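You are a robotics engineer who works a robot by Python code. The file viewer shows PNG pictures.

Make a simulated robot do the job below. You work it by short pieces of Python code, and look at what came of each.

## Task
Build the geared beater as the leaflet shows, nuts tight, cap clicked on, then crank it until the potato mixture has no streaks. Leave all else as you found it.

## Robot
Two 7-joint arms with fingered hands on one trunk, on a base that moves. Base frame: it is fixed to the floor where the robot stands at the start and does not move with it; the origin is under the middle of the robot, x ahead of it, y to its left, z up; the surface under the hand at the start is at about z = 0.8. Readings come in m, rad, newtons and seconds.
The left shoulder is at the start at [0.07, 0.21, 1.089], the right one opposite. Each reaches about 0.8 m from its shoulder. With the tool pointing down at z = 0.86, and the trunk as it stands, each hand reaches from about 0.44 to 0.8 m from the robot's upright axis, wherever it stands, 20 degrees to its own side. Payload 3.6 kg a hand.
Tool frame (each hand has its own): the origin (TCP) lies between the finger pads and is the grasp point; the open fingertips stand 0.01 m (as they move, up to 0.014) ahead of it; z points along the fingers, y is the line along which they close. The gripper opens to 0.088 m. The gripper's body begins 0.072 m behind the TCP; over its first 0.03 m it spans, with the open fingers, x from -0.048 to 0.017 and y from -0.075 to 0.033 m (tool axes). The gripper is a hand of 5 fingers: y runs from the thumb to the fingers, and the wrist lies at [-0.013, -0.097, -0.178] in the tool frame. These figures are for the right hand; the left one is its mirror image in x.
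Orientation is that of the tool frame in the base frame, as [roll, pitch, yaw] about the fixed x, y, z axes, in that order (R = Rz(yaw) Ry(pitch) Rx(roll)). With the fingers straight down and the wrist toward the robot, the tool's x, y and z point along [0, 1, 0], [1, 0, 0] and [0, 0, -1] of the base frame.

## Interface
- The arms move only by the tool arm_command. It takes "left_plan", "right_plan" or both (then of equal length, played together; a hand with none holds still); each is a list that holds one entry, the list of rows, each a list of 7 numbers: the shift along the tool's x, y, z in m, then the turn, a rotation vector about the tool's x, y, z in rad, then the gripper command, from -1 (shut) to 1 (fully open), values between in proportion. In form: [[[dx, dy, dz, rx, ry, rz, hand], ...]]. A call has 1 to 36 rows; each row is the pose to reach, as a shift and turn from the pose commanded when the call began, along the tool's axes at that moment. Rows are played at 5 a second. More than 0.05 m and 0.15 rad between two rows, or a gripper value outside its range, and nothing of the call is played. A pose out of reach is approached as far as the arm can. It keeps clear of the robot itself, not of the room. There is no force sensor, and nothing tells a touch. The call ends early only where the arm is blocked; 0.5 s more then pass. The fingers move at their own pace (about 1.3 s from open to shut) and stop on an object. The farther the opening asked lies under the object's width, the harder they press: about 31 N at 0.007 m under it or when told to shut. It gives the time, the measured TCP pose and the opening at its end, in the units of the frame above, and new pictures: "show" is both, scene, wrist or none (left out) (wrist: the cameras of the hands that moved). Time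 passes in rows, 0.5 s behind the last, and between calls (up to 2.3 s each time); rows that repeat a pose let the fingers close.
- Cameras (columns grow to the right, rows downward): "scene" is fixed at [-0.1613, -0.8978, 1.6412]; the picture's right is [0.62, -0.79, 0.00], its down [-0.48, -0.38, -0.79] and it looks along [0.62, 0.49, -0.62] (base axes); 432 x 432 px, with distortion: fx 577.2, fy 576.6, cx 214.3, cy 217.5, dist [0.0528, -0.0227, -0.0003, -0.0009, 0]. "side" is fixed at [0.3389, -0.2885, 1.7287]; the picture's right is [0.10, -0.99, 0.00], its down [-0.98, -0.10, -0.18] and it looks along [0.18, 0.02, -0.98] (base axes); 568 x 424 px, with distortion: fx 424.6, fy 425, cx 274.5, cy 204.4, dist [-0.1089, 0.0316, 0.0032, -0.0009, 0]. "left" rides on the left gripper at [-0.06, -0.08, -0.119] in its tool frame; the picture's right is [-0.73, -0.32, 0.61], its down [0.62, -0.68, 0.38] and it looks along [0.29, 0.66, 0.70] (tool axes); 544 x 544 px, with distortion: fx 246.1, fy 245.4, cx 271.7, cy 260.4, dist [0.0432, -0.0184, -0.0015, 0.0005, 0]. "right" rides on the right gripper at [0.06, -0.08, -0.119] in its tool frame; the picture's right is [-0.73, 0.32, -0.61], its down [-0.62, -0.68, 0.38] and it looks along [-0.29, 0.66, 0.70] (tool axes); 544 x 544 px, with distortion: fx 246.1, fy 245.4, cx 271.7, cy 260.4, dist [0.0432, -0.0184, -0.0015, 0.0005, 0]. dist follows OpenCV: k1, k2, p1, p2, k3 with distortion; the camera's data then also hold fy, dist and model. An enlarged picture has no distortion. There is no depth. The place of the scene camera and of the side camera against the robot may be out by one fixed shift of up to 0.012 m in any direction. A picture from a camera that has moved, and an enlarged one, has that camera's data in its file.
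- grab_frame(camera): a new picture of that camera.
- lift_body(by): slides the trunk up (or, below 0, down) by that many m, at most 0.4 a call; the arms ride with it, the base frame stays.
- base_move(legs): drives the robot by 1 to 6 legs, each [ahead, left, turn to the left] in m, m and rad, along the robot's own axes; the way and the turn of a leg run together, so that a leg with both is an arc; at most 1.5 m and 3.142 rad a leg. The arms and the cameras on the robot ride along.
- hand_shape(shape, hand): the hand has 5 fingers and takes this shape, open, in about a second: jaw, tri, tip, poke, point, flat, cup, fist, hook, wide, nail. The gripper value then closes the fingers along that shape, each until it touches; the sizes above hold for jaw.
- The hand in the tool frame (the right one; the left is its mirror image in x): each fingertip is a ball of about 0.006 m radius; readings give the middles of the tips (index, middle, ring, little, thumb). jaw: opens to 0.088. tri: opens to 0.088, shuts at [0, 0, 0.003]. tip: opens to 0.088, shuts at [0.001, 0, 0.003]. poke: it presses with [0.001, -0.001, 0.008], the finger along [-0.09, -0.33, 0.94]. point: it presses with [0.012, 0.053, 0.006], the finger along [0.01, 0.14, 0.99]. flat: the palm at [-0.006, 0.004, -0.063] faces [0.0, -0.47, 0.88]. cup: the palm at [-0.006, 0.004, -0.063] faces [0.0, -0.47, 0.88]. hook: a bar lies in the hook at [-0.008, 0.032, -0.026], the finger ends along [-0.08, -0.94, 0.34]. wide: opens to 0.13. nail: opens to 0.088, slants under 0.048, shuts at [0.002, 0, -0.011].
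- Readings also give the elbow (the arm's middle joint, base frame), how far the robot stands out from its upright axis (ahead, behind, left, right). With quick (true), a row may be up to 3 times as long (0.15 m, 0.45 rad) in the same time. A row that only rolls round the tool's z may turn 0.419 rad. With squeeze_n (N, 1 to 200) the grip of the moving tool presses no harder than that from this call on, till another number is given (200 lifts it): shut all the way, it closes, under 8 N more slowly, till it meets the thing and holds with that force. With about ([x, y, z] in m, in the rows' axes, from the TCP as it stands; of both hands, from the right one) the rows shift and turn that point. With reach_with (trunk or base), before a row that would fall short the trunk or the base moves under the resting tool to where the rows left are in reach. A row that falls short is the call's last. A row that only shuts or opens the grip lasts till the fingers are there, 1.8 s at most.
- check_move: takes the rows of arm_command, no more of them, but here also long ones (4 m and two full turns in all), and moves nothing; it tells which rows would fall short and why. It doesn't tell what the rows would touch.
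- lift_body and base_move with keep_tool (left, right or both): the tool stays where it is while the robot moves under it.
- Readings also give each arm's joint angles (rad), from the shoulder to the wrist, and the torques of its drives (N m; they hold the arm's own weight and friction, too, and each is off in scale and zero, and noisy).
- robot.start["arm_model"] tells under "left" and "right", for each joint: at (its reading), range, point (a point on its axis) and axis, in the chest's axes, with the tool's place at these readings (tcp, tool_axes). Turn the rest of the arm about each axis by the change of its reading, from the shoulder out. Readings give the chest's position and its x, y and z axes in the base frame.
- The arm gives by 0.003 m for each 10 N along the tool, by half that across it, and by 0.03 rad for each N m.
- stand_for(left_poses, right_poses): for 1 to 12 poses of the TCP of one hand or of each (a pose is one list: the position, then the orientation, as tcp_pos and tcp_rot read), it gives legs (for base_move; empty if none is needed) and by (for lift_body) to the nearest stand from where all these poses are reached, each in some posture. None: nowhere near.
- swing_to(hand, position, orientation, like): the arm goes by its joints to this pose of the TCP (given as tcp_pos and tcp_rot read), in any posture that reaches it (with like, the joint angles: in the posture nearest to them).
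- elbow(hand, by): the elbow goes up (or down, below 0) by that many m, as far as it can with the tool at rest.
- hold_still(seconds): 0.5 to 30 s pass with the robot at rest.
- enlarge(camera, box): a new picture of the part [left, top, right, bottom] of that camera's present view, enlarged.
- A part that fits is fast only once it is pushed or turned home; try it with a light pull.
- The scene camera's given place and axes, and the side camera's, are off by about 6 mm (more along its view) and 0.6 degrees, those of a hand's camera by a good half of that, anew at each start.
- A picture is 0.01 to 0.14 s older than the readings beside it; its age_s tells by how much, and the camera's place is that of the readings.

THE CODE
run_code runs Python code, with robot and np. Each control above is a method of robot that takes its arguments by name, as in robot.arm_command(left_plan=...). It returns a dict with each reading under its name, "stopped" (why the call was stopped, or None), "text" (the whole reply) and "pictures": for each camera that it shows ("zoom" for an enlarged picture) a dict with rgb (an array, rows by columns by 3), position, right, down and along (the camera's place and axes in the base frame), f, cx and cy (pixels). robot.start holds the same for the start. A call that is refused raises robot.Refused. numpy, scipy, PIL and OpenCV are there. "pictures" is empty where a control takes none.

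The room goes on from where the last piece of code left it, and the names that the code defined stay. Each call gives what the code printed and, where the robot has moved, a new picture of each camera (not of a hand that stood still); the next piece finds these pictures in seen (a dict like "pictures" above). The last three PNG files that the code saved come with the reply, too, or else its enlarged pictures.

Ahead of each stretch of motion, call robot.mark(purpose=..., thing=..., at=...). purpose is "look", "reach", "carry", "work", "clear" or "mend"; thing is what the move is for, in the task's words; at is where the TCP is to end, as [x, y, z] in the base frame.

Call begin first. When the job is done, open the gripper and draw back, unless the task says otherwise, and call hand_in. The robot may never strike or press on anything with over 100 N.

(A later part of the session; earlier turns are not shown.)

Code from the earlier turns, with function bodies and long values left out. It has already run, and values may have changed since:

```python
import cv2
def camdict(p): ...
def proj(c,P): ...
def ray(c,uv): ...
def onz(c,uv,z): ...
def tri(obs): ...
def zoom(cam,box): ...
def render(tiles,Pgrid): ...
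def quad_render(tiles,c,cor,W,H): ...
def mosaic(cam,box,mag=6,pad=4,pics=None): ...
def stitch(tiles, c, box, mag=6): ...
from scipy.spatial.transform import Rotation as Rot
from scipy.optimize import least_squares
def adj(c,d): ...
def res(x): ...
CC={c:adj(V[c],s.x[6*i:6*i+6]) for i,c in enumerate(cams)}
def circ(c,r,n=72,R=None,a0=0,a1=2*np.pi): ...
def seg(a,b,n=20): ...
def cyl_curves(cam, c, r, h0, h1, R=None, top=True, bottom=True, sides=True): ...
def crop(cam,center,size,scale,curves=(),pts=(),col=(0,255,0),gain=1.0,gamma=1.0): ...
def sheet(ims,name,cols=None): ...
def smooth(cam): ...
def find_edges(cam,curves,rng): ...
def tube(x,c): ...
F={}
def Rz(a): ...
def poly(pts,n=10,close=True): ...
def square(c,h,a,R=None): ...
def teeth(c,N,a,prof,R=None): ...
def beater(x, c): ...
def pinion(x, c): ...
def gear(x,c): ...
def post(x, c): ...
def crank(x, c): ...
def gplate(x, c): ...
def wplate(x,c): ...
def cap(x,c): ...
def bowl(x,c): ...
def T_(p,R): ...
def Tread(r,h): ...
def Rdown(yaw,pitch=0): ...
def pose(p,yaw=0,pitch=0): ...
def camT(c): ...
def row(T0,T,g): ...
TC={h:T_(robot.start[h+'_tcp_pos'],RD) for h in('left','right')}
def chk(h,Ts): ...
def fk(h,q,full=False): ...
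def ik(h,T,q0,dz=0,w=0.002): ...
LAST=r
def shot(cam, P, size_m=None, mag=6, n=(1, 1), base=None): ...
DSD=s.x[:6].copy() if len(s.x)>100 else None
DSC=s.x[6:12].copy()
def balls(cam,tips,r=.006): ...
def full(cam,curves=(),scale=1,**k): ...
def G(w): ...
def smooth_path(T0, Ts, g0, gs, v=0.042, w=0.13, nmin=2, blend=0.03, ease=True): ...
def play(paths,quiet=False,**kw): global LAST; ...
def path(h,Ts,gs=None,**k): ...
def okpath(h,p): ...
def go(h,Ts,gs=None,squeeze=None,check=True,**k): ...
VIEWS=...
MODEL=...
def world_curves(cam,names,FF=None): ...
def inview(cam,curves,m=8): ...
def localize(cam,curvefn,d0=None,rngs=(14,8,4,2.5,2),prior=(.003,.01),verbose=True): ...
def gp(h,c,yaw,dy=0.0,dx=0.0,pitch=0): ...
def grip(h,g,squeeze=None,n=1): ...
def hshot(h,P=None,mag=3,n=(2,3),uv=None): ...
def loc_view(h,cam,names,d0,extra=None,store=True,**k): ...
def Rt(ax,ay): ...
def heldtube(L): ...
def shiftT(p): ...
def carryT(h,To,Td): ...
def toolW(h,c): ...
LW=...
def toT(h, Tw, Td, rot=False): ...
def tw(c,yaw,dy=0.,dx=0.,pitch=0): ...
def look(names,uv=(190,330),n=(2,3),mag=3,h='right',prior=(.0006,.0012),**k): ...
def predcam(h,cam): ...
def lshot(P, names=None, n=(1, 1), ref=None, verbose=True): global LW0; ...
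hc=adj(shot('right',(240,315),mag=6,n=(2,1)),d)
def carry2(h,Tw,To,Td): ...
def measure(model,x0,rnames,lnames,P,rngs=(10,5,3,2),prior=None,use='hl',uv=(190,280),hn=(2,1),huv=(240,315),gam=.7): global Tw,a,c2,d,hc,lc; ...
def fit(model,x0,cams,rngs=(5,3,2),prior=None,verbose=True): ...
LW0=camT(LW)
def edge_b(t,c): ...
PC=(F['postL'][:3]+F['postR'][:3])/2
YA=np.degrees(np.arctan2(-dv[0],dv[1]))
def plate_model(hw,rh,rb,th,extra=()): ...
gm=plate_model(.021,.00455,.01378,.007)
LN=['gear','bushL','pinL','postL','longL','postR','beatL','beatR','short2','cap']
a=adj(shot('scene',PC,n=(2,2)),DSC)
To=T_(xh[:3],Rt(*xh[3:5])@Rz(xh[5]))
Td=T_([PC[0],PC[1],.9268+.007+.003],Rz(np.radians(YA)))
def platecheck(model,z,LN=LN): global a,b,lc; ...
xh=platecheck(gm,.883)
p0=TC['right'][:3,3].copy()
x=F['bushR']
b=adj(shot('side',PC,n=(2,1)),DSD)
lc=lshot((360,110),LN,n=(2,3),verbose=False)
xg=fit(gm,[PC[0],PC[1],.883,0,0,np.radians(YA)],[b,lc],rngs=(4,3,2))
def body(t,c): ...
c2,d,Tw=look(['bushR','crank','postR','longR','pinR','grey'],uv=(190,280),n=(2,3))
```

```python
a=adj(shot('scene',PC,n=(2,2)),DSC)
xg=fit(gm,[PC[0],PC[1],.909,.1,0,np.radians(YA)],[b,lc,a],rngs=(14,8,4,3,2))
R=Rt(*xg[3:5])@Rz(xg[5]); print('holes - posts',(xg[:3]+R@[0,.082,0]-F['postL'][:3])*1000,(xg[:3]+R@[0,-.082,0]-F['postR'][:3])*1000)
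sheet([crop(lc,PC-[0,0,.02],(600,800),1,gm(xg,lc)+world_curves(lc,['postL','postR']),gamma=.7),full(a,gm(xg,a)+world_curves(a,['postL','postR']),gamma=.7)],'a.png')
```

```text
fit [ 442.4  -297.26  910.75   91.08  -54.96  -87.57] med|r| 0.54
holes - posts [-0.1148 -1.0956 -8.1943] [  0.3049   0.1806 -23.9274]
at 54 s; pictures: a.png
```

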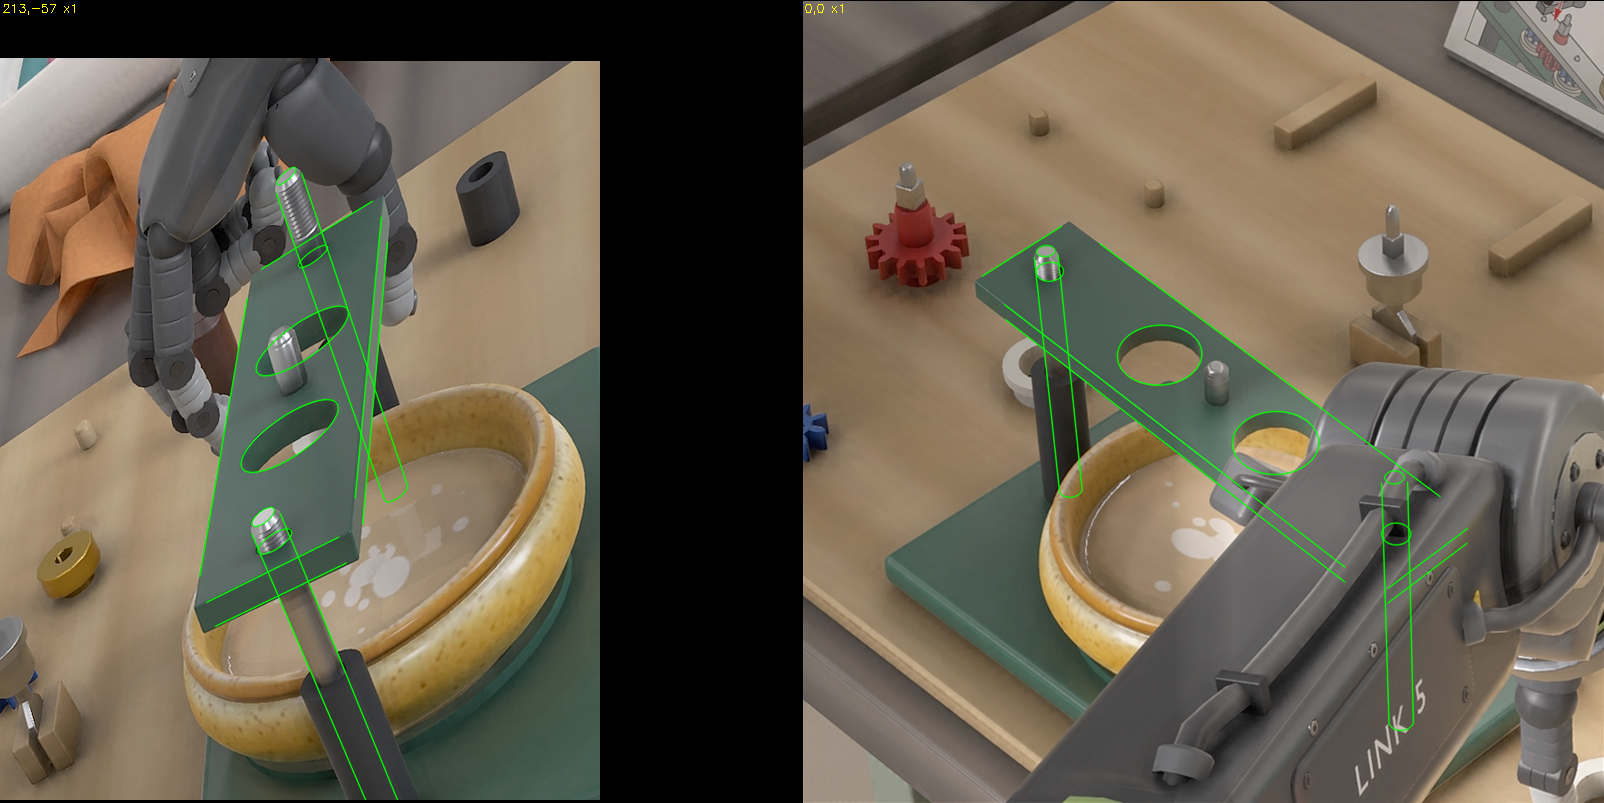

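```python
xp=F['postL']; p0=TC['right'][:3,3].copy()
robot.mark(purpose='mend',thing='green plate',at=[xp[0],xp[1],.892])
T=gp('right',[xp[0],xp[1],.936],YA)
go('right',[pose([p0[0],p0[1],.965],0),pose([T[0,3],T[1,3],.965],YA),T],[G(.04),G(.020),G(.020)],blend=.025)
c2,d,Tw=look(['bushL','gear','pinL','beatL','short2'],uv=(190,280),n=(2,3))
print('post in tool',(np.linalg.inv(Tw)@np.r_[xp[:3],1])[:3]*1000,LAST['right_fingertips'])
lc=lshot((360,110),LN,n=(2,3),verbose=False)
sheet([crop(lc,xp[:3],400,1.5,gm(xg,lc)+world_curves(lc,['postL']),gamma=.7)],'a.png')
```

```text
right t 56.4 cmd [ 448.47 -217.84  936.6 ] read-cmd mm [1.5 4.6 1.1] mrad [ 1. -3.  2.] w 0.0193
loc [-2.45  1.76  3.86  6.62 -3.28 -0.73] med 0.31 n 751
toolW [ 449.8156 -211.7912  934.3106] -cmd [ 1.35  6.05 -2.29] mrad [ 7.9 -2.6  0.9]
post in tool [-3.1285 -0.0959  7.5252] [[0.0078, 0.0159, 0.0045], [-0.0078, 0.0161, 0.0033], [-0.0207, -0.0057, -0.046], [-0.0309, -0.0067, -0.0517], [0.0005, -0.0159, 0.0018]]
at 56 s; pictures: scene, right, side, a.png
```

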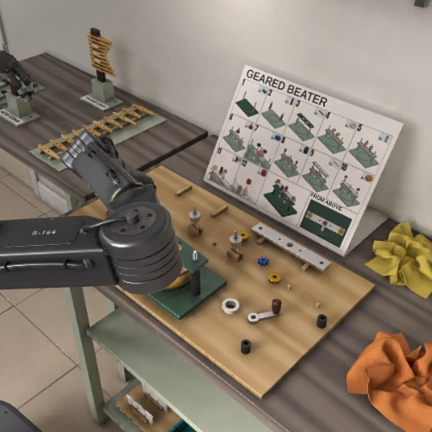

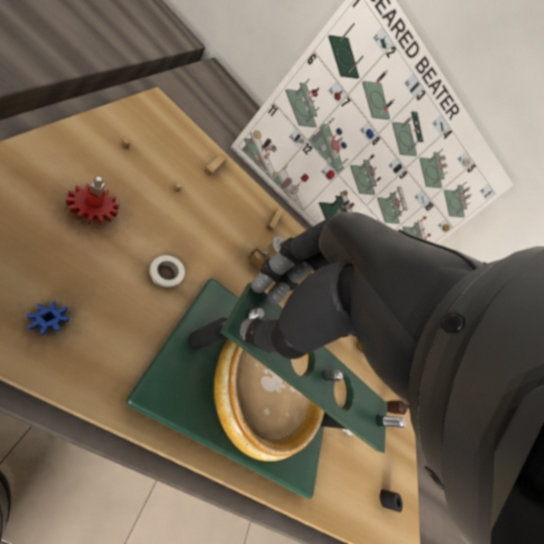

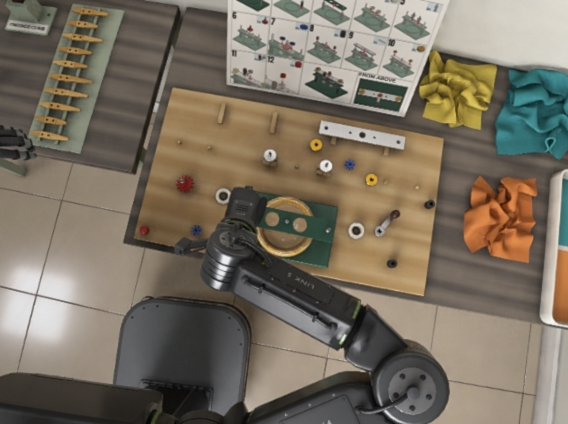

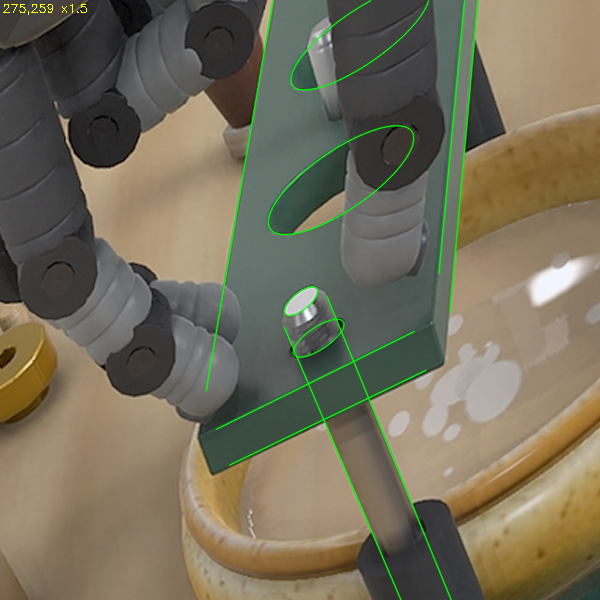

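```python
T0=TC['right'].copy(); tq0=np.array(LAST['right_joint torques'])
rows=[(shiftT([-.0003,-.003,z])@T0,G(.017)) for z in (-.002,-.005,-.008,-.011,-.013)]
r=play({'right':rows}); print(r['right_fingertips'],np.array(r['right_joint torques'])-tq0)
def platepose(model,x0,rngs=(20,12,6,3,2)):
    global a,b,lc
    b=adj(shot('side',PC,n=(2,1)),DSD); a=adj(shot('scene',PC,n=(2,2)),DSC); lc=lshot((360,110),LN,n=(2,3),verbose=False)
    xg=fit(model,x0,[b,lc,a],rngs=rngs)
    R=Rt(*xg[3:5])@Rz(xg[5]); print('ends z',(xg[:3]+R@[0,.082,0])[2],(xg[:3]+R@[0,-.082,0])[2])
    sheet([crop(lc,PC-[0,0,.025],(600,700),1,model(xg,lc),gamma=.7),crop(a,PC-[0,0,.025],700,1,model(xg,a),gamma=.7)],'a.png')
    return xg
xg=platepose(gm,xg-[0,0,.004,.04,0,0])
```

```text
right t 58.5 cmd [ 448.17 -220.84  923.6 ] read-cmd mm [-0.6  1.9  1.3] mrad [ 3. -2.  2.] w 0.0181
[[0.007, 0.0148, 0.003], [-0.0089, 0.0146, 0.003], [-0.0207, -0.0057, -0.046], [-0.0312, -0.0069, -0.0506], [-0.0002, -0.0154, 0.0019]] [ 0.7   0.64  0.21  0.15  0.1  -0.02 -0.03]
Traceback (most recent call last):
  File "code42", line 12, in <module>
    xg=platepose(gm,xg-[0,0,.004,.04,0,0])
  File "code42", line 8, in platepose
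    xg=fit(model,x0,[b,lc,a],rngs=rngs)
  File "code32", line 11, in fit
    s=least_squares(f,x,loss='cauchy',f_scale=max(0.6,rng/3),x_scale=1e-3,max_nfev=25); x=s.x
  File "code32", line 8, in f
    r=[(((proj(c,np.vstack(model(x,c)))-e[0])*e[1]).sum(1)*e[2]) for c,e in zip(cams,E)]
          ~~~~~~~~~~~~~~~~~~~~~~~~~~~~~^~~~~
ValueError: operands could not be broadcast together with shapes (384,2) (408,2)
at 59 s; pictures: scene, right, side, 508_zoom.png, 509_zoom.png, 510_zoom.png
```

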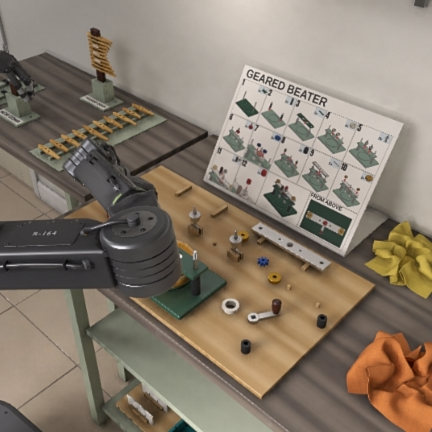

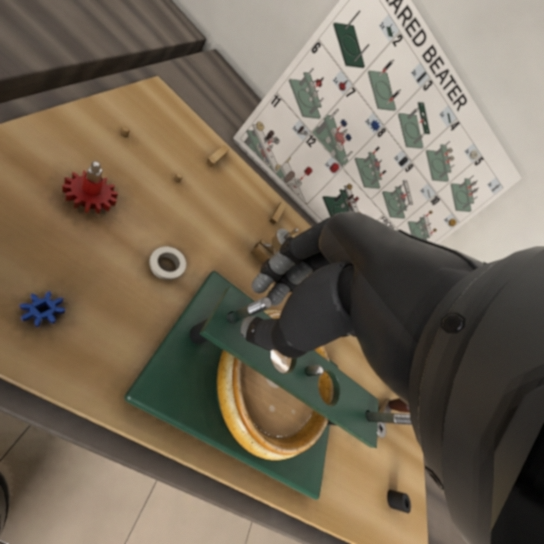

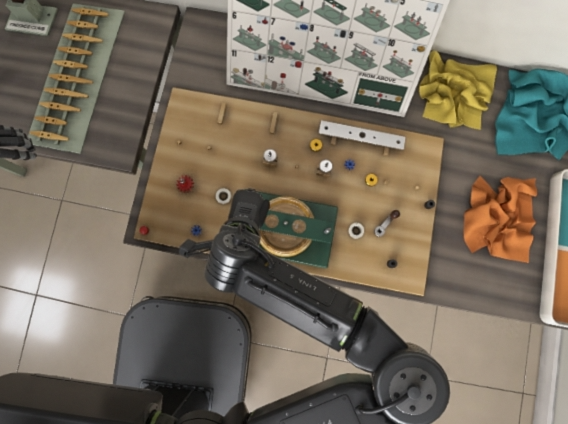

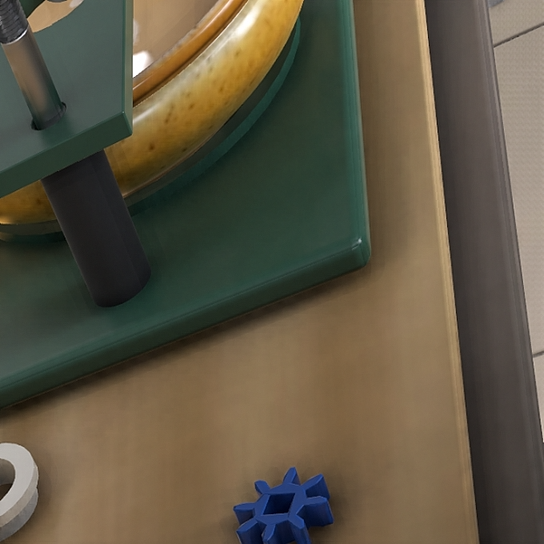

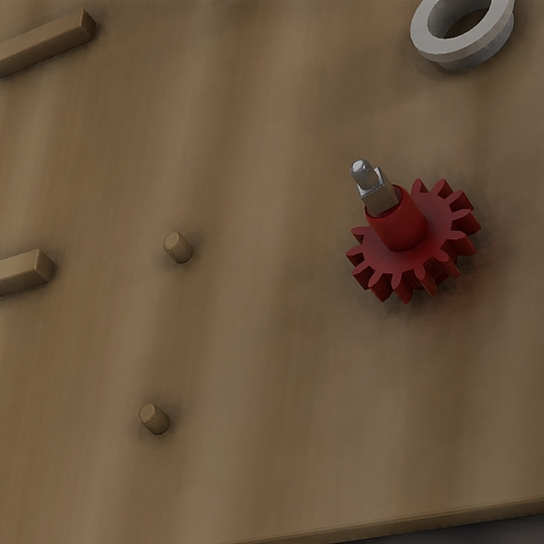

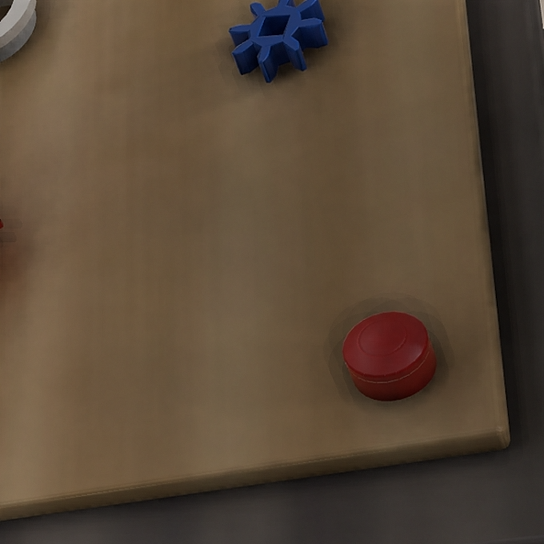

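```python
def plate_model(hw,rh,rb,th,extra=()):
    def m_(x,c): # top centre xyz, tilt x,y, yaw
        R=Rt(x[3],x[4])@Rz(x[5]);o=x[:3]
        cs=np.array([[hw,.096,0],[-hw,.096,0],[-hw,-.096,0],[hw,-.096,0]])
        out=poly(o+cs@R.T,24)+[circ(o+R@[0,s_*.082,0],rh,R=R) for s_ in(1,-1)]+[circ(o+R@[0,s_*.0275,0],rb,R=R) for s_ in(1,-1)]+[circ(o,r_,R=R) for r_ in extra]
        dl=Rz(np.radians(YA)).T@(c['position']-PC)
        for i,nn in enumerate(([0,1],[-1,0],[0,-1],[1,0])):
            if (dl-cs[i])[:2]@nn>0.02:
                a_,b_=cs[i]-[0,0,th],cs[(i+1)%4]-[0,0,th]; out.append(seg(o+R@(a_+.08*(b_-a_)),o+R@(b_-.08*(b_-a_)),24))
        return out
    return m_
gm=plate_model(.021,.00455,.01378,.007)
xg=platepose(gm,[PC[0],PC[1],.883,0,0,np.radians(YA)],rngs=(10,6,3,2))
```

```text
fit [ 442.73 -296.48  883.18   -2.56    3.38  -84.62] med|r| 0.42
ends z 0.8829496353022789 0.8834146051374613
at 59 s; pictures: a.png
```

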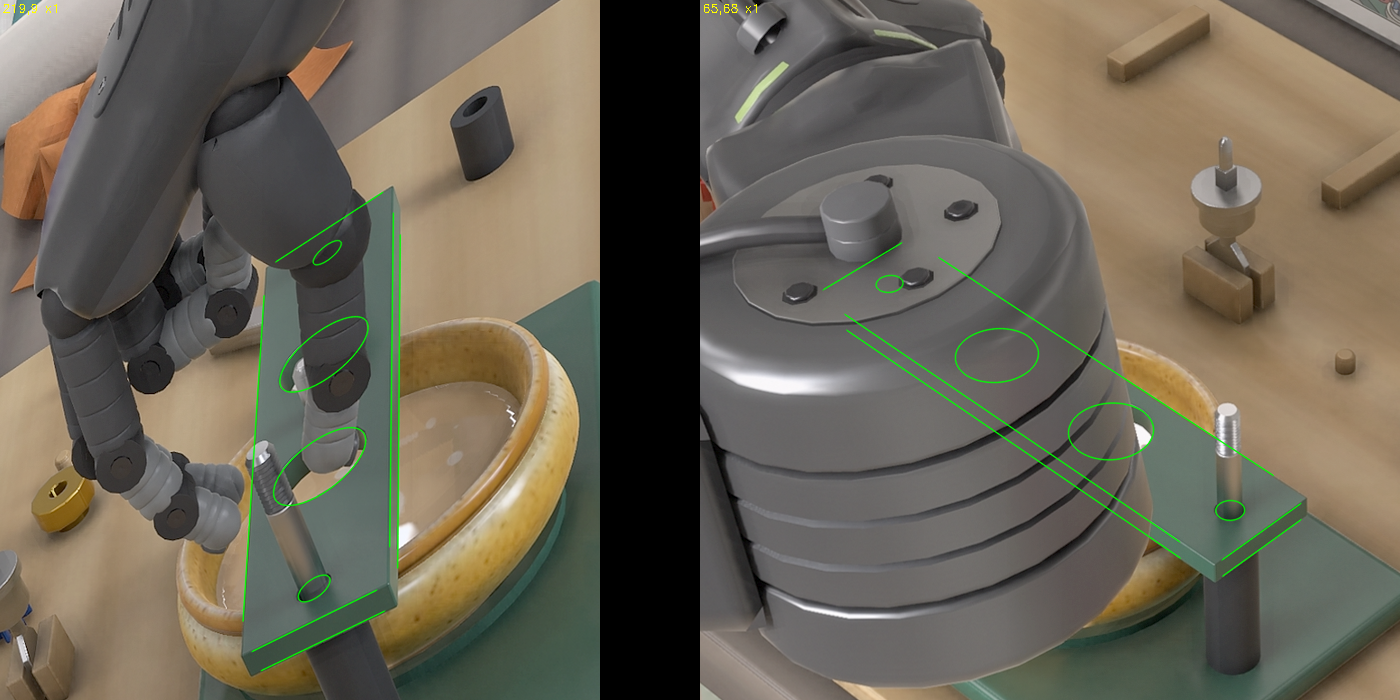

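```python
HANDPOLY=np.array([(230,335),(272,318),(285,290),(252,280),(285,232),(330,208),(400,220),(480,257),(560,240),(560,560),(450,560),(420,470),(396,402),(350,342),(290,372),(232,366)],np.float32)
from matplotlib.path import Path as MPath
_hp=MPath(HANDPOLY)
OCC=[]  # vertical cylinders (x,y,r,z0,z1) that hide things
def unhide(cam,curves,hand=False,occ=()):
    out=[]
    for cu in curves:
        ok=np.ones(len(cu),bool)
        if hand:
            raw=dict(cam,f=246.1,fy=245.4,cx=271.7,cy=260.4,dist=np.array([0.0432,-0.0184,-0.0015,0.0005,0]))
            ok&=~_hp.contains_points(proj(raw,cu))
        dv=cam['position']-cu
        for (ox,oy,orad,z0,z1) in occ:
            for zz in np.linspace(z0,z1,8):
                t=(zz-cu[:,2])/dv[:,2]; q=cu[:,:2]+dv[:,:2]*t[:,None]
                ok&=~((t>0.004)&(np.hypot(q[:,0]-ox,q[:,1]-oy)<orad))
        idx=np.where(ok)[0]
        for g_ in np.split(idx,np.where(np.diff(idx)>1)[0]+1):
            if len(g_)>3: out.append(cu[g_])
    return out
def loc_view(h,cam,names,d0,extra=None,store=True,**k):
    c2,d=localize(cam,lambda c:unhide(c,world_curves(c,names),hand=True,occ=OCC),d0,**k)
    if store: VIEWS.append(dict(h=h,cam={k_:v for k_,v in cam.items() if k_!='rgb'},Tc=TC[h].copy(),Tr=Tread(LAST,h),W=camT(c2)))
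    return c2,d
MODEL['green']=gm; F['green']=np.array([xg[0],xg[1],.883,0,0,xg[5]])
def posttop(x,c): return [circ([x[0],x[1],x[2]],x[3])]+cyl_curves(c,[x[0],x[1],0],x[4],x[5],x[2]-.002,top=False,bottom=False)
for n in('postL','postR'): MODEL[n]=posttop; F[n][5]=.887
x=F['bushL']; p0=TC['right'][:3,3].copy()
robot.mark(purpose='reach',thing='bush (left)',at=[x[0],x[1],.82])
go('right',[pose(p0+[0,0,.035],YA),gp('right',[x[0],x[1],.955],-15),gp('right',[x[0],x[1],.845],-20)],[G(.02),G(.04),G(.050)],blend=.025)
c2,d,Tw=look(['bushL','gear','pinL','longL','beatL'][:3],uv=(190,280),n=(2,3))
LN=['gear','pinL','postL','postR','beatL','beatR','short2','cap','green']
xg=platepose(gm,F['green'],rngs=(4,3,2))
sheet([full(c2,inview(c2,world_curves(c2,['bushL','gear','pinL','green','postL'])),gamma=.7,scale=.6)],'b.png')
print('object in tool',(np.linalg.inv(Tw)@[x[0],x[1],x[2],1])[:3]*1000)
```

```text
Traceback (most recent call last):
  File "code44", line 3, in <module>
    from matplotlib.path import Path as MPath
ModuleNotFoundError: No module named 'matplotlib'
at 59 s; pictures: none, as the robot has not moved
```

```python
HM=np.zeros((700,700),np.uint8); cv2.fillPoly(HM,[HANDPOLY.astype(np.int32)],1)
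def inhand(q):
    q=np.clip(np.round(q).astype(int),0,699); return HM[q[:,1],q[:,0]]>0
OCC=[]
def unhide(cam,curves,hand=False,occ=()):
    out=[]
    for cu in curves:
        ok=np.ones(len(cu),bool)
        if hand:
            raw=dict(cam,f=246.1,fy=245.4,cx=271.7,cy=260.4,dist=np.array([0.0432,-0.0184,-0.0015,0.0005,0]))
            ok&=~inhand(proj(raw,cu))
        dv=cam['position']-cu
        for (ox,oy,orad,z0,z1) in occ:
            for zz in np.linspace(z0,z1,8):
                t=(zz-cu[:,2])/dv[:,2]; q=cu[:,:2]+dv[:,:2]*t[:,None]
                ok&=~((t>0.004)&(np.hypot(q[:,0]-ox,q[:,1]-oy)<orad))
        idx=np.where(ok)[0]
        for g_ in np.split(idx,np.where(np.diff(idx)>1)[0]+1):
            if len(g_)>3: out.append(cu[g_])
    return out
def loc_view(h,cam,names,d0,extra=None,store=True,**k):
    c2,d=localize(cam,lambda c:unhide(c,world_curves(c,names),hand=True,occ=OCC),d0,**k)
    if store: VIEWS.append(dict(h=h,cam={k_:v for k_,v in cam.items() if k_!='rgb'},Tc=TC[h].copy(),Tr=Tread(LAST,h),W=camT(c2)))
    return c2,d
MODEL['green']=gm; F['green']=np.array([xg[0],xg[1],.883,0,0,xg[5]])
def posttop(x,c): return [circ([x[0],x[1],x[2]],x[3])]+cyl_curves(c,[x[0],x[1],0],x[4],x[5],x[2]-.002,top=False,bottom=False)
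for n in('postL','postR'): MODEL[n]=posttop; F[n][5]=.887
x=F['bushL']; p0=TC['right'][:3,3].copy()
robot.mark(purpose='reach',thing='bush (left)',at=[x[0],x[1],.82])
go('right',[pose(p0+[0,0,.035],YA),gp('right',[x[0],x[1],.955],-15),gp('right',[x[0],x[1],.845],-20)],[G(.02),G(.04),G(.050)],blend=.025)
c2,d,Tw=look(['bushL','gear','pinL'],uv=(190,280),n=(2,3))
LN=['gear','pinL','postL','postR','beatL','beatR','short2','cap']
xg=platepose(gm,F['green'],rngs=(4,3,2))
sheet([full(c2,inview(c2,world_curves(c2,['bushL','gear','pinL','green','postL'])),gamma=.7,scale=.6)],'b.png')
print('object in tool',(np.linalg.inv(Tw)@[x[0],x[1],x[2],1])[:3]*1000)
```

```text
right t 60.4 cmd [ 496.1184 -159.1488  845.6   ] read-cmd mm [0.1 2.5 2.8] mrad [3. 2. 2.] w 0.0485
loc [-0.93  2.05  3.02 10.49 -5.41  3.06] med 0.38 n 598
toolW [ 496.2556 -154.5553  843.9211] -cmd [ 0.14  4.59 -1.68] mrad [10.2 -4.9  1.9]
fit [ 442.57 -296.28  883.33    0.75   -2.96  -81.17] med|r| 0.47
ends z 0.883414229339291 0.8832527027159978
object in tool [-1.5052  1.324  26.6898]
at 60 s; pictures: scene, right, side, a.png, b.png
```

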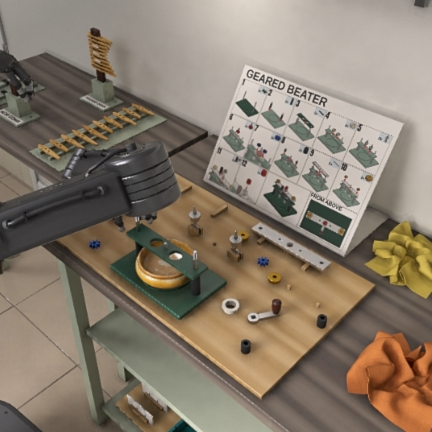

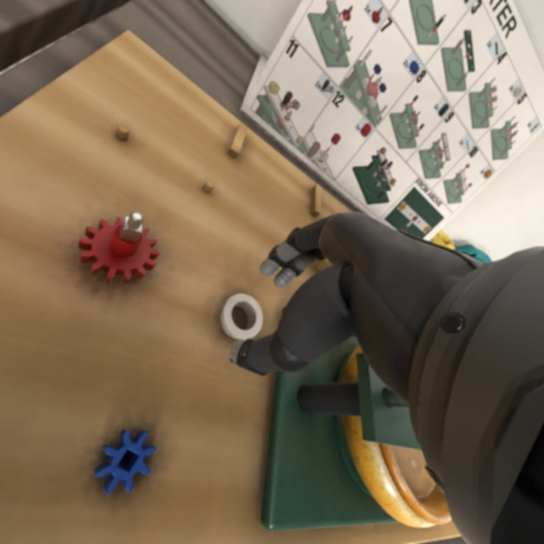

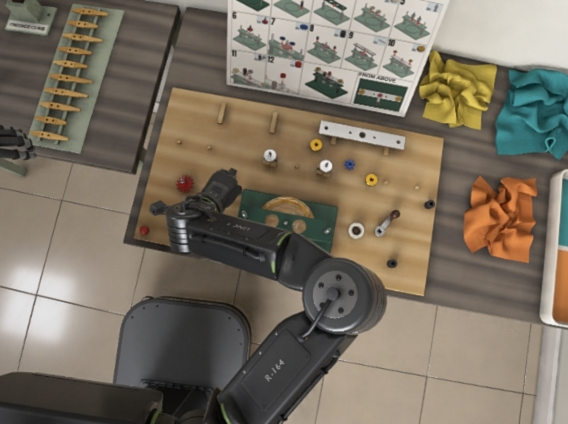

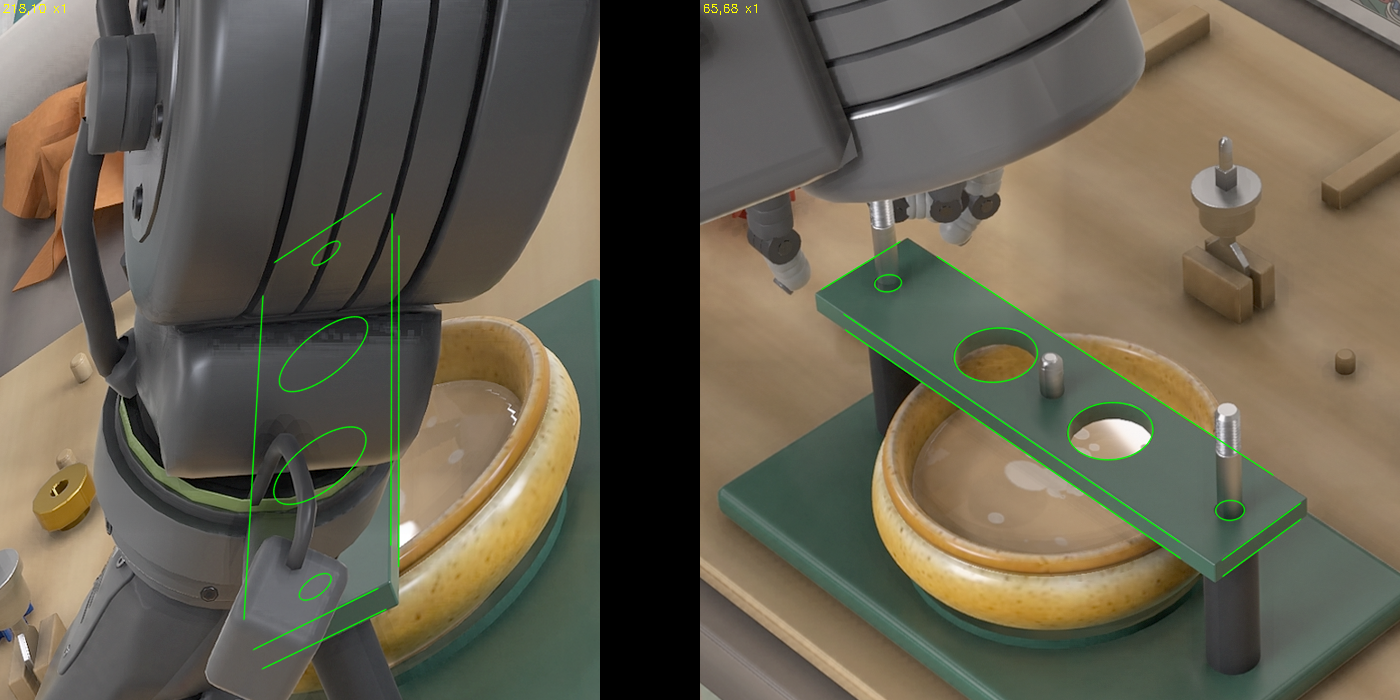

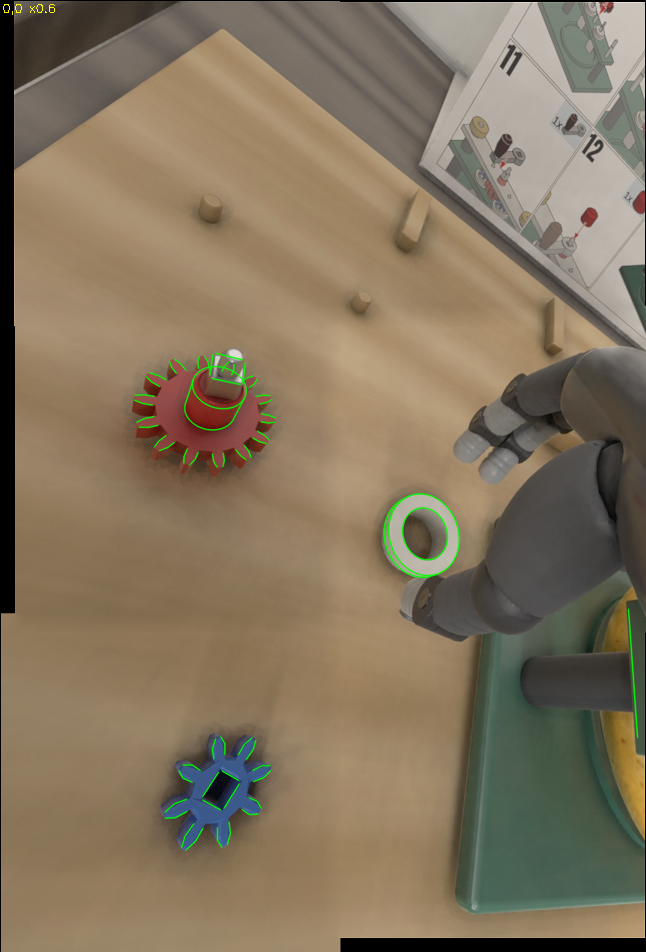

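```python
F['green']=np.array([.44265,-.2964,.8832,0,0,-.083])
def lshot(P,names=None,n=(1,1),verbose=True,occ=()):
    c=shot('left',P,mag=6,n=n); Tg=camT(c)
    d=np.r_[LW0[:3,3]-Tg[:3,3],Rot.from_matrix(LW0[:3,:3]@Tg[:3,:3].T).as_rotvec()]
    if names:
        c2,d2=localize(c,lambda c:unhide(c,world_curves(c,names),occ=occ),d,rngs=(10,6,3,2),prior=(.0003,.0006),verbose=False)
        if verbose: print('left cam moved',np.round((d2-d)*1000,2))
        return c2
    return adj(c,d)
LW0=camT(LW)
def seat_in_tool(Tw,P,want,k=1.0):
    # command that puts world point P at tool coordinates 'want'
    dlt=np.asarray(P)-(Tw@np.r_[want,1])[:3]
    return shiftT(dlt*np.array([k,k,1]))@TC['right']
go('right',seat_in_tool(Tw,x[:3],[0,.0005,.001],k=.7),G(.046),v=.013)
c2,d,Tw=look(['bushL','gear','pinL'],uv=(190,280),n=(2,3))
print('object in tool',(np.linalg.inv(Tw)@[x[0],x[1],x[2],1])[:3]*1000)
lc=lshot(x[:3]); sheet([full(lc,world_curves(lc,['bushL']),gamma=.7,scale=1.2)],'a.png')
```

```text
right t 61.6 cmd [ 496.3899 -160.1524  819.8958] read-cmd mm [-2.4  1.2  1.7] mrad [ 3. -0.  2.] w 0.0465
loc [-2.    3.33  2.56  8.58 -6.97  1.93] med 0.46 n 579
toolW [ 496.3489 -156.8216  817.6032] -cmd [-0.04  3.33 -2.29] mrad [11.  -5.1  1.2]
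object in tool [0.8901 0.4937 0.397 ]
at 62 s; pictures: scene, right, side, a.png
```

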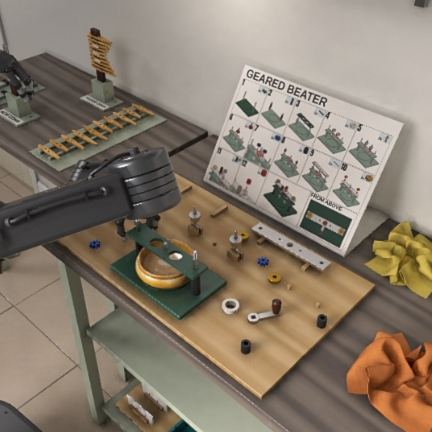

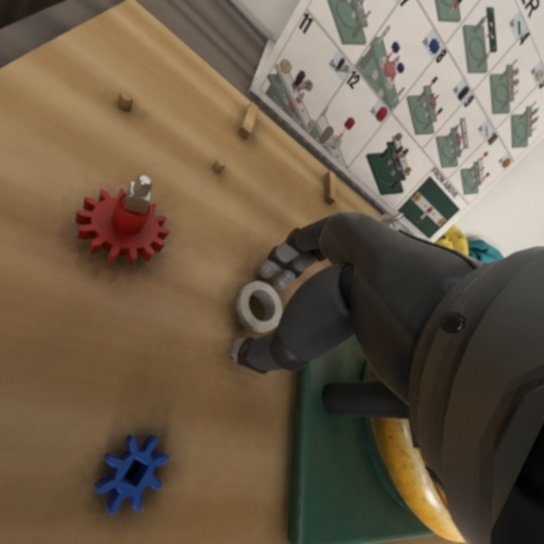

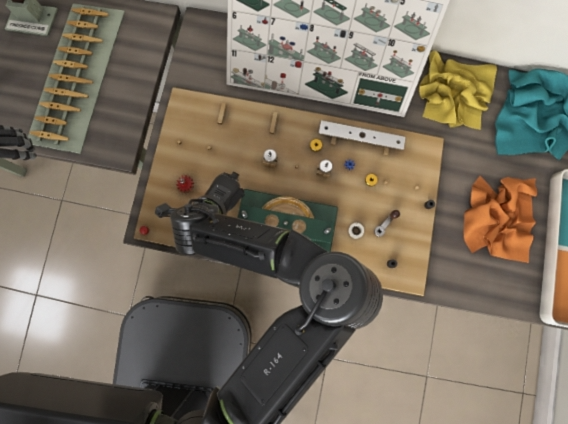

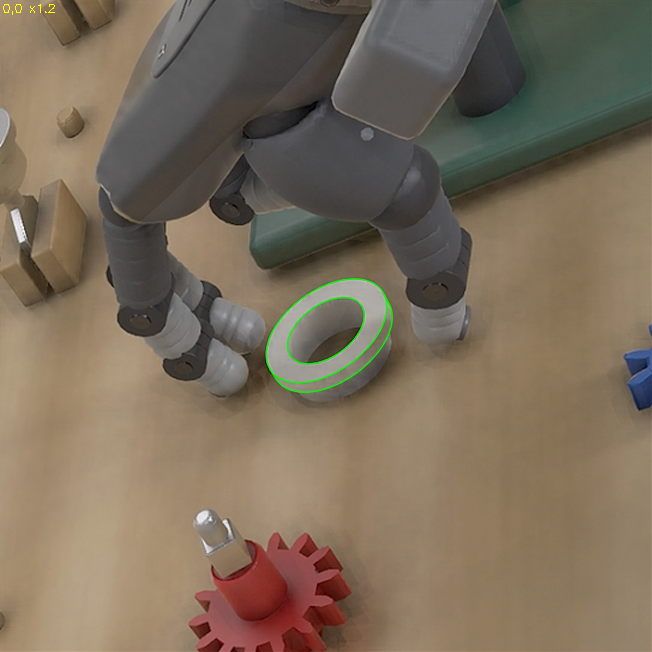

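```python
r=grip('right',-1,squeeze=10); print(r['right_fingertips'])
def hole(s_): 
    g_=F['green']; return g_[:3]+Rz(g_[5])@[0,s_*.0275,0]
HL,HR=hole(1),hole(-1); p0=TC['right'][:3,3].copy()
T=gp('right',[HL[0],HL[1],.911],-5,dy=.0005)
robot.mark(purpose='carry',thing='bush (left)',at=[HL[0],HL[1],.891])
r=go('right',[pose([p0[0]+.003,p0[1]+.003,.962],-20),pose([T[0,3],T[1,3],.962],-5),T],blend=.022); print(r['right_fingertips'])
def bushm(x,c): # top centre, tilt
    R=Rt(x[3],x[4]); return cyl_curves(c,x[:3],.0165,-.004,0,R,sides=False)+[circ(x[:3],.0105,R=R)]+cyl_curves(c,x[:3],.01352,-.012,-.008,R,top=False,sides=False)
def measure(model,x0,rnames,lnames,P,rngs=(8,5,3,2),prior=None,use='hl',uv=(215,330),n=(3,3),mag=5,occ=(),gam=.7,sz=200):
    global c2,d,Tw,hc,lc,a,OCC,b
    OCC=list(occ)
    c2,d,Tw=look(rnames,uv=uv,n=n,mag=mag); OCC=[]
    hc=c2; cams=[hc] if 'h' in use else []
    lc=lshot((360,110),lnames,n=(2,3),verbose=True,occ=occ)
    a=adj(shot('scene',P),DSC)
    if 'l' in use: cams.append(lc)
    if 's' in use: cams.append(a)
    if callable(x0): x0=x0(Tw)
    x=fit(model,x0,cams,rngs=rngs,prior=prior)
    w=lambda c:model(x,c)+inview(c,unhide(c,world_curves(c,rnames),occ=occ))
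    sheet([crop(hc,P,600,1,w(hc),gamma=gam),crop(lc,P,sz,600/sz,w(lc),gamma=gam),crop(a,P,sz,600/sz,model(x,a),gamma=gam)],'a.png')
    return x
RN=['green','postL','postR']; LN=['gear','pinL','postL','postR','beatL','beatR','short2','cap','green']
xh=measure(bushm,lambda Tw:np.r_[(Tw@[.0005,.0005,.0004,1])[:3],0,0],RN,LN,HL+[0,0,.02],occ=[(HL[0],HL[1],.018,.898,.911)])
print('offset',(xh[:3]-HL)*1000)
```

```text
right t 63.0 cmd [ 496.3899 -160.1524  819.8958] read-cmd mm [-2.5  1.   1.6] mrad [ 3. -2.  0.] w 0.0261
[[0.0076, 0.0178, 0.0028], [-0.0078, 0.018, 0.0029], [-0.0203, -0.0059, -0.0484], [-0.0299, -0.007, -0.0525], [0.0005, -0.0204, 0.0019]]
right t 65.7 cmd [ 443.4318 -271.9511  911.6   ] read-cmd mm [-1.   2.2  3.6] mrad [1. 4. 0.] w 0.0227
[[0.0064, 0.0154, 0.0028], [-0.0065, 0.0151, 0.0031], [-0.0207, -0.0045, -0.0553], [-0.0307, -0.0049, -0.0595], [-0.0006, -0.0167, 0.0015]]
loc [ 4.29  0.36  6.96  8.   36.03  0.61] med 0.64 n 280
toolW [ 443.8659 -267.0032  911.1088] -cmd [ 0.43  4.95 -0.49] mrad [10.5 41.6 -1. ]
left cam moved [-0.48 -0.92  0.87  1.    0.08  0.47]
fit [ 444.25 -267.07  909.58  -13.78  -23.66] med|r| 0.4
offset [-0.6833  1.9204 26.3773]
at 66 s; pictures: scene, right, side, a.png
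```

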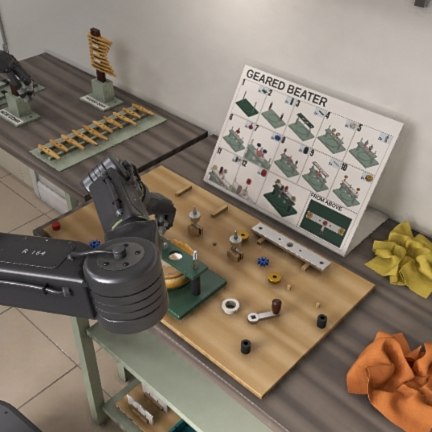

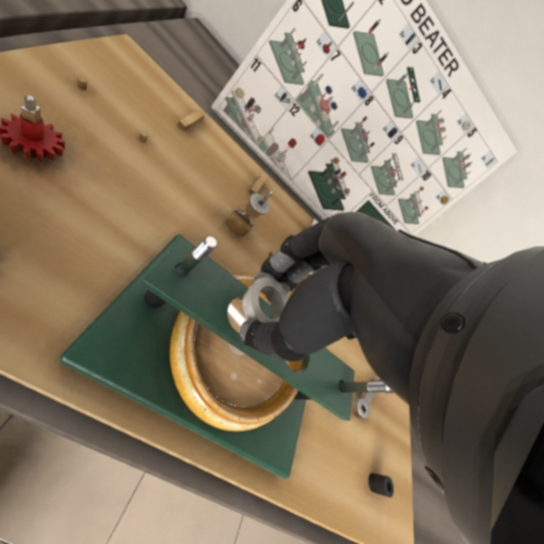

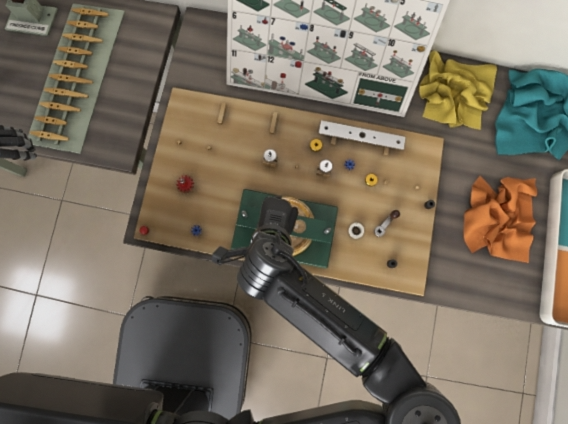

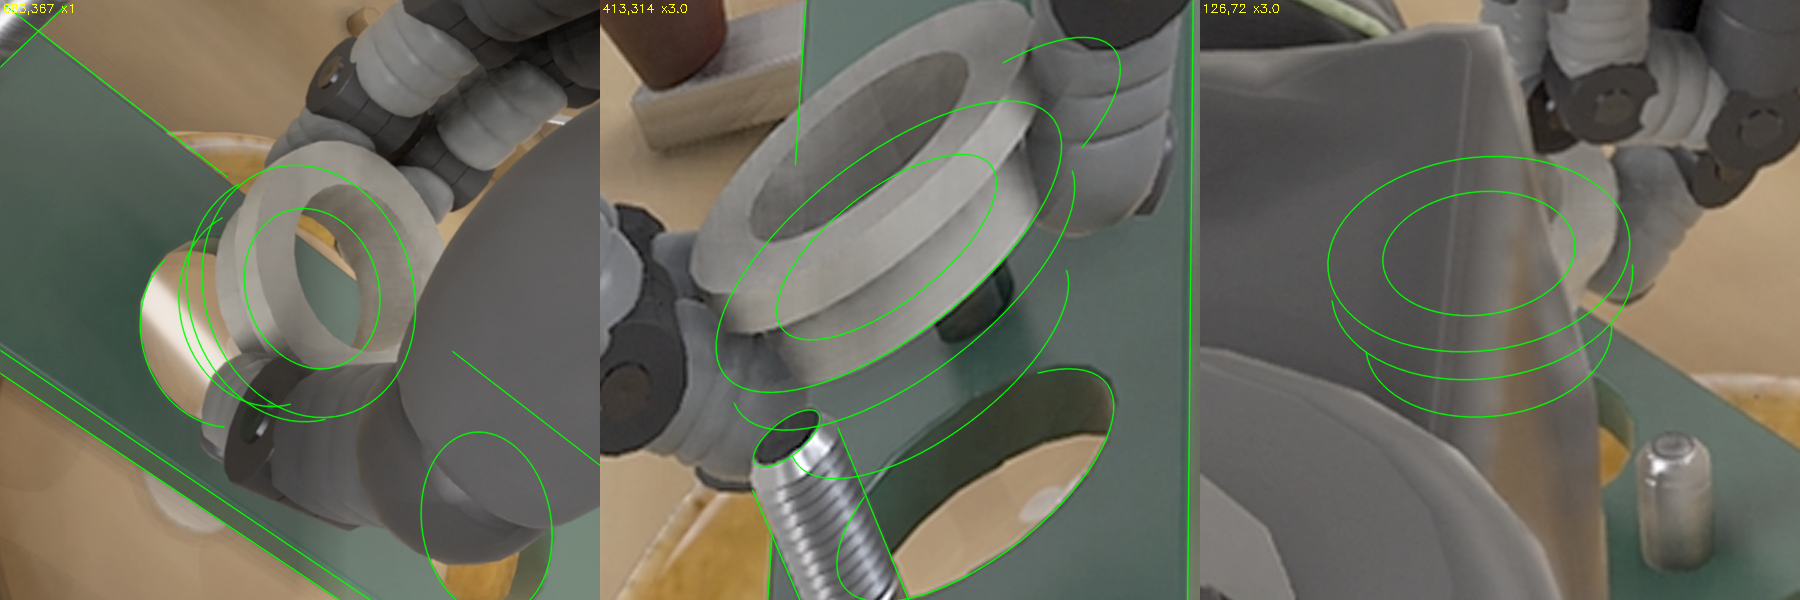

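```python
VIEWS.pop()
def rob(r,s): return np.sign(r)*s*np.sqrt(np.log1p((r/s)**2))
def fit(model,x0,cams,rngs=(5,3,2),prior=None,verbose=True,hide=None):
    x=np.array(x0,float); x0=x.copy()
    for rng in [r_ for r_ in rngs for _ in range(2)]:
        E=[]
        for c in cams:
            cur=model(x,c); e=list(find_edges(c,cur,rng)); P=np.vstack(cur)
            if c.get('hand'): 
                raw=dict(c,f=246.1,fy=245.4,cx=271.7,cy=260.4,dist=np.array([0.0432,-0.0184,-0.0015,0.0005,0])); e[2]=e[2]*~inheld(proj(raw,P))
            E.append(e)
        def f(x):
            r=[rob(((proj(c,np.vstack(model(x,c)))-e[0])*e[1]).sum(1),max(0.6,rng/3))*e[2] for c,e in zip(cams,E)]
            if prior is not None: r.append((x-x0)/np.asarray(prior))
            return np.concatenate(r)
        s=least_squares(f,x,x_scale=1e-3,max_nfev=25); x=s.x
    if verbose: print('fit',np.round(x*1000,2),'med|r|',round(float(np.median(np.abs(s.fun[s.fun!=0]))),2),'n',int(sum((e[2]>.3).sum() for e in E)))
    return x
HM2=np.zeros((700,700),np.uint8); cv2.fillPoly(HM2,[np.array([(243,325),(278,318),(290,290),(325,262),(345,262),(560,240),(560,560),(450,560),(396,402),(350,342),(290,362),(243,350)],np.int32)],1)
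def inheld(q):
    q=np.clip(np.round(q).astype(int),0,699); return HM2[q[:,1],q[:,0]]>0
def localize(cam,curvefn,d0=None,rngs=(12,7,4,2.5,2),prior=(.003,.01),verbose=True):
    d=np.zeros(6) if d0 is None else np.array(d0,float); dp=d.copy()
    for rng in rngs:
        c=adj(cam,d); cur=inview(c,curvefn(c)); Q,N,Wt=find_edges(c,cur,rng); P=np.vstack(cur)
        def f(d): return np.r_[rob(((proj(adj(cam,d),P)-Q)*N).sum(1),max(.6,rng/4))*Wt,(d-dp)[:3]/prior[0],(d-dp)[3:]/prior[1]]
        s_=least_squares(f,d,x_scale=1e-3,max_nfev=30); d=s_.x
    if verbose: print('loc',np.round((d-dp)*1000,2),'med',round(float(np.median(np.abs(s_.fun[:-6][Wt>.3]))),2),'n',int((Wt>.3).sum()))
    return adj(cam,d),d
OCC=[(HL[0],HL[1],.018,.903,.917)]
c2,d,Tw=look(['green','postL','postR','gear','beatL','short2'],uv=(215,300),n=(4,4),mag=5,prior=(.0005,.0008)); OCC=[]
c2['hand']=True
xh=fit(bushm,[HL[0]+.001,HL[1]+.002,.9165,0,-.05],[c2,lc],rngs=(20,12,6,3,2))
print('in tool',(np.linalg.inv(Tw)@np.r_[xh[:3],1])[:3]*1000)
tips=(np.array(LAST['right_fingertips'])[[0,1,4]]@Tw[:3,:3].T+Tw[:3,3])
sheet([full(c2,inview(c2,bushm(xh,c2)+world_curves(c2,['green','postL','postR','gear','beatL','short2'])),scale=.45,gamma=.7),crop(lc,xh[:3],220,4,bushm(xh,lc)+balls(lc,tips),gamma=.7)],'a.png')
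```

```text
loc [-2.1   0.96 -1.33  1.14 -3.03 -0.19] med 0.44 n 909
toolW [ 442.6672 -266.7114  911.2283] -cmd [-0.76  5.24 -0.37] mrad [2.5 1.5 0.3]
fit [ 443.47 -266.92  919.24   70.92   31.95] med|r| 0.24 n 337
in tool [-0.1161  0.801  -8.0085]
at 66 s; pictures: a.png
```

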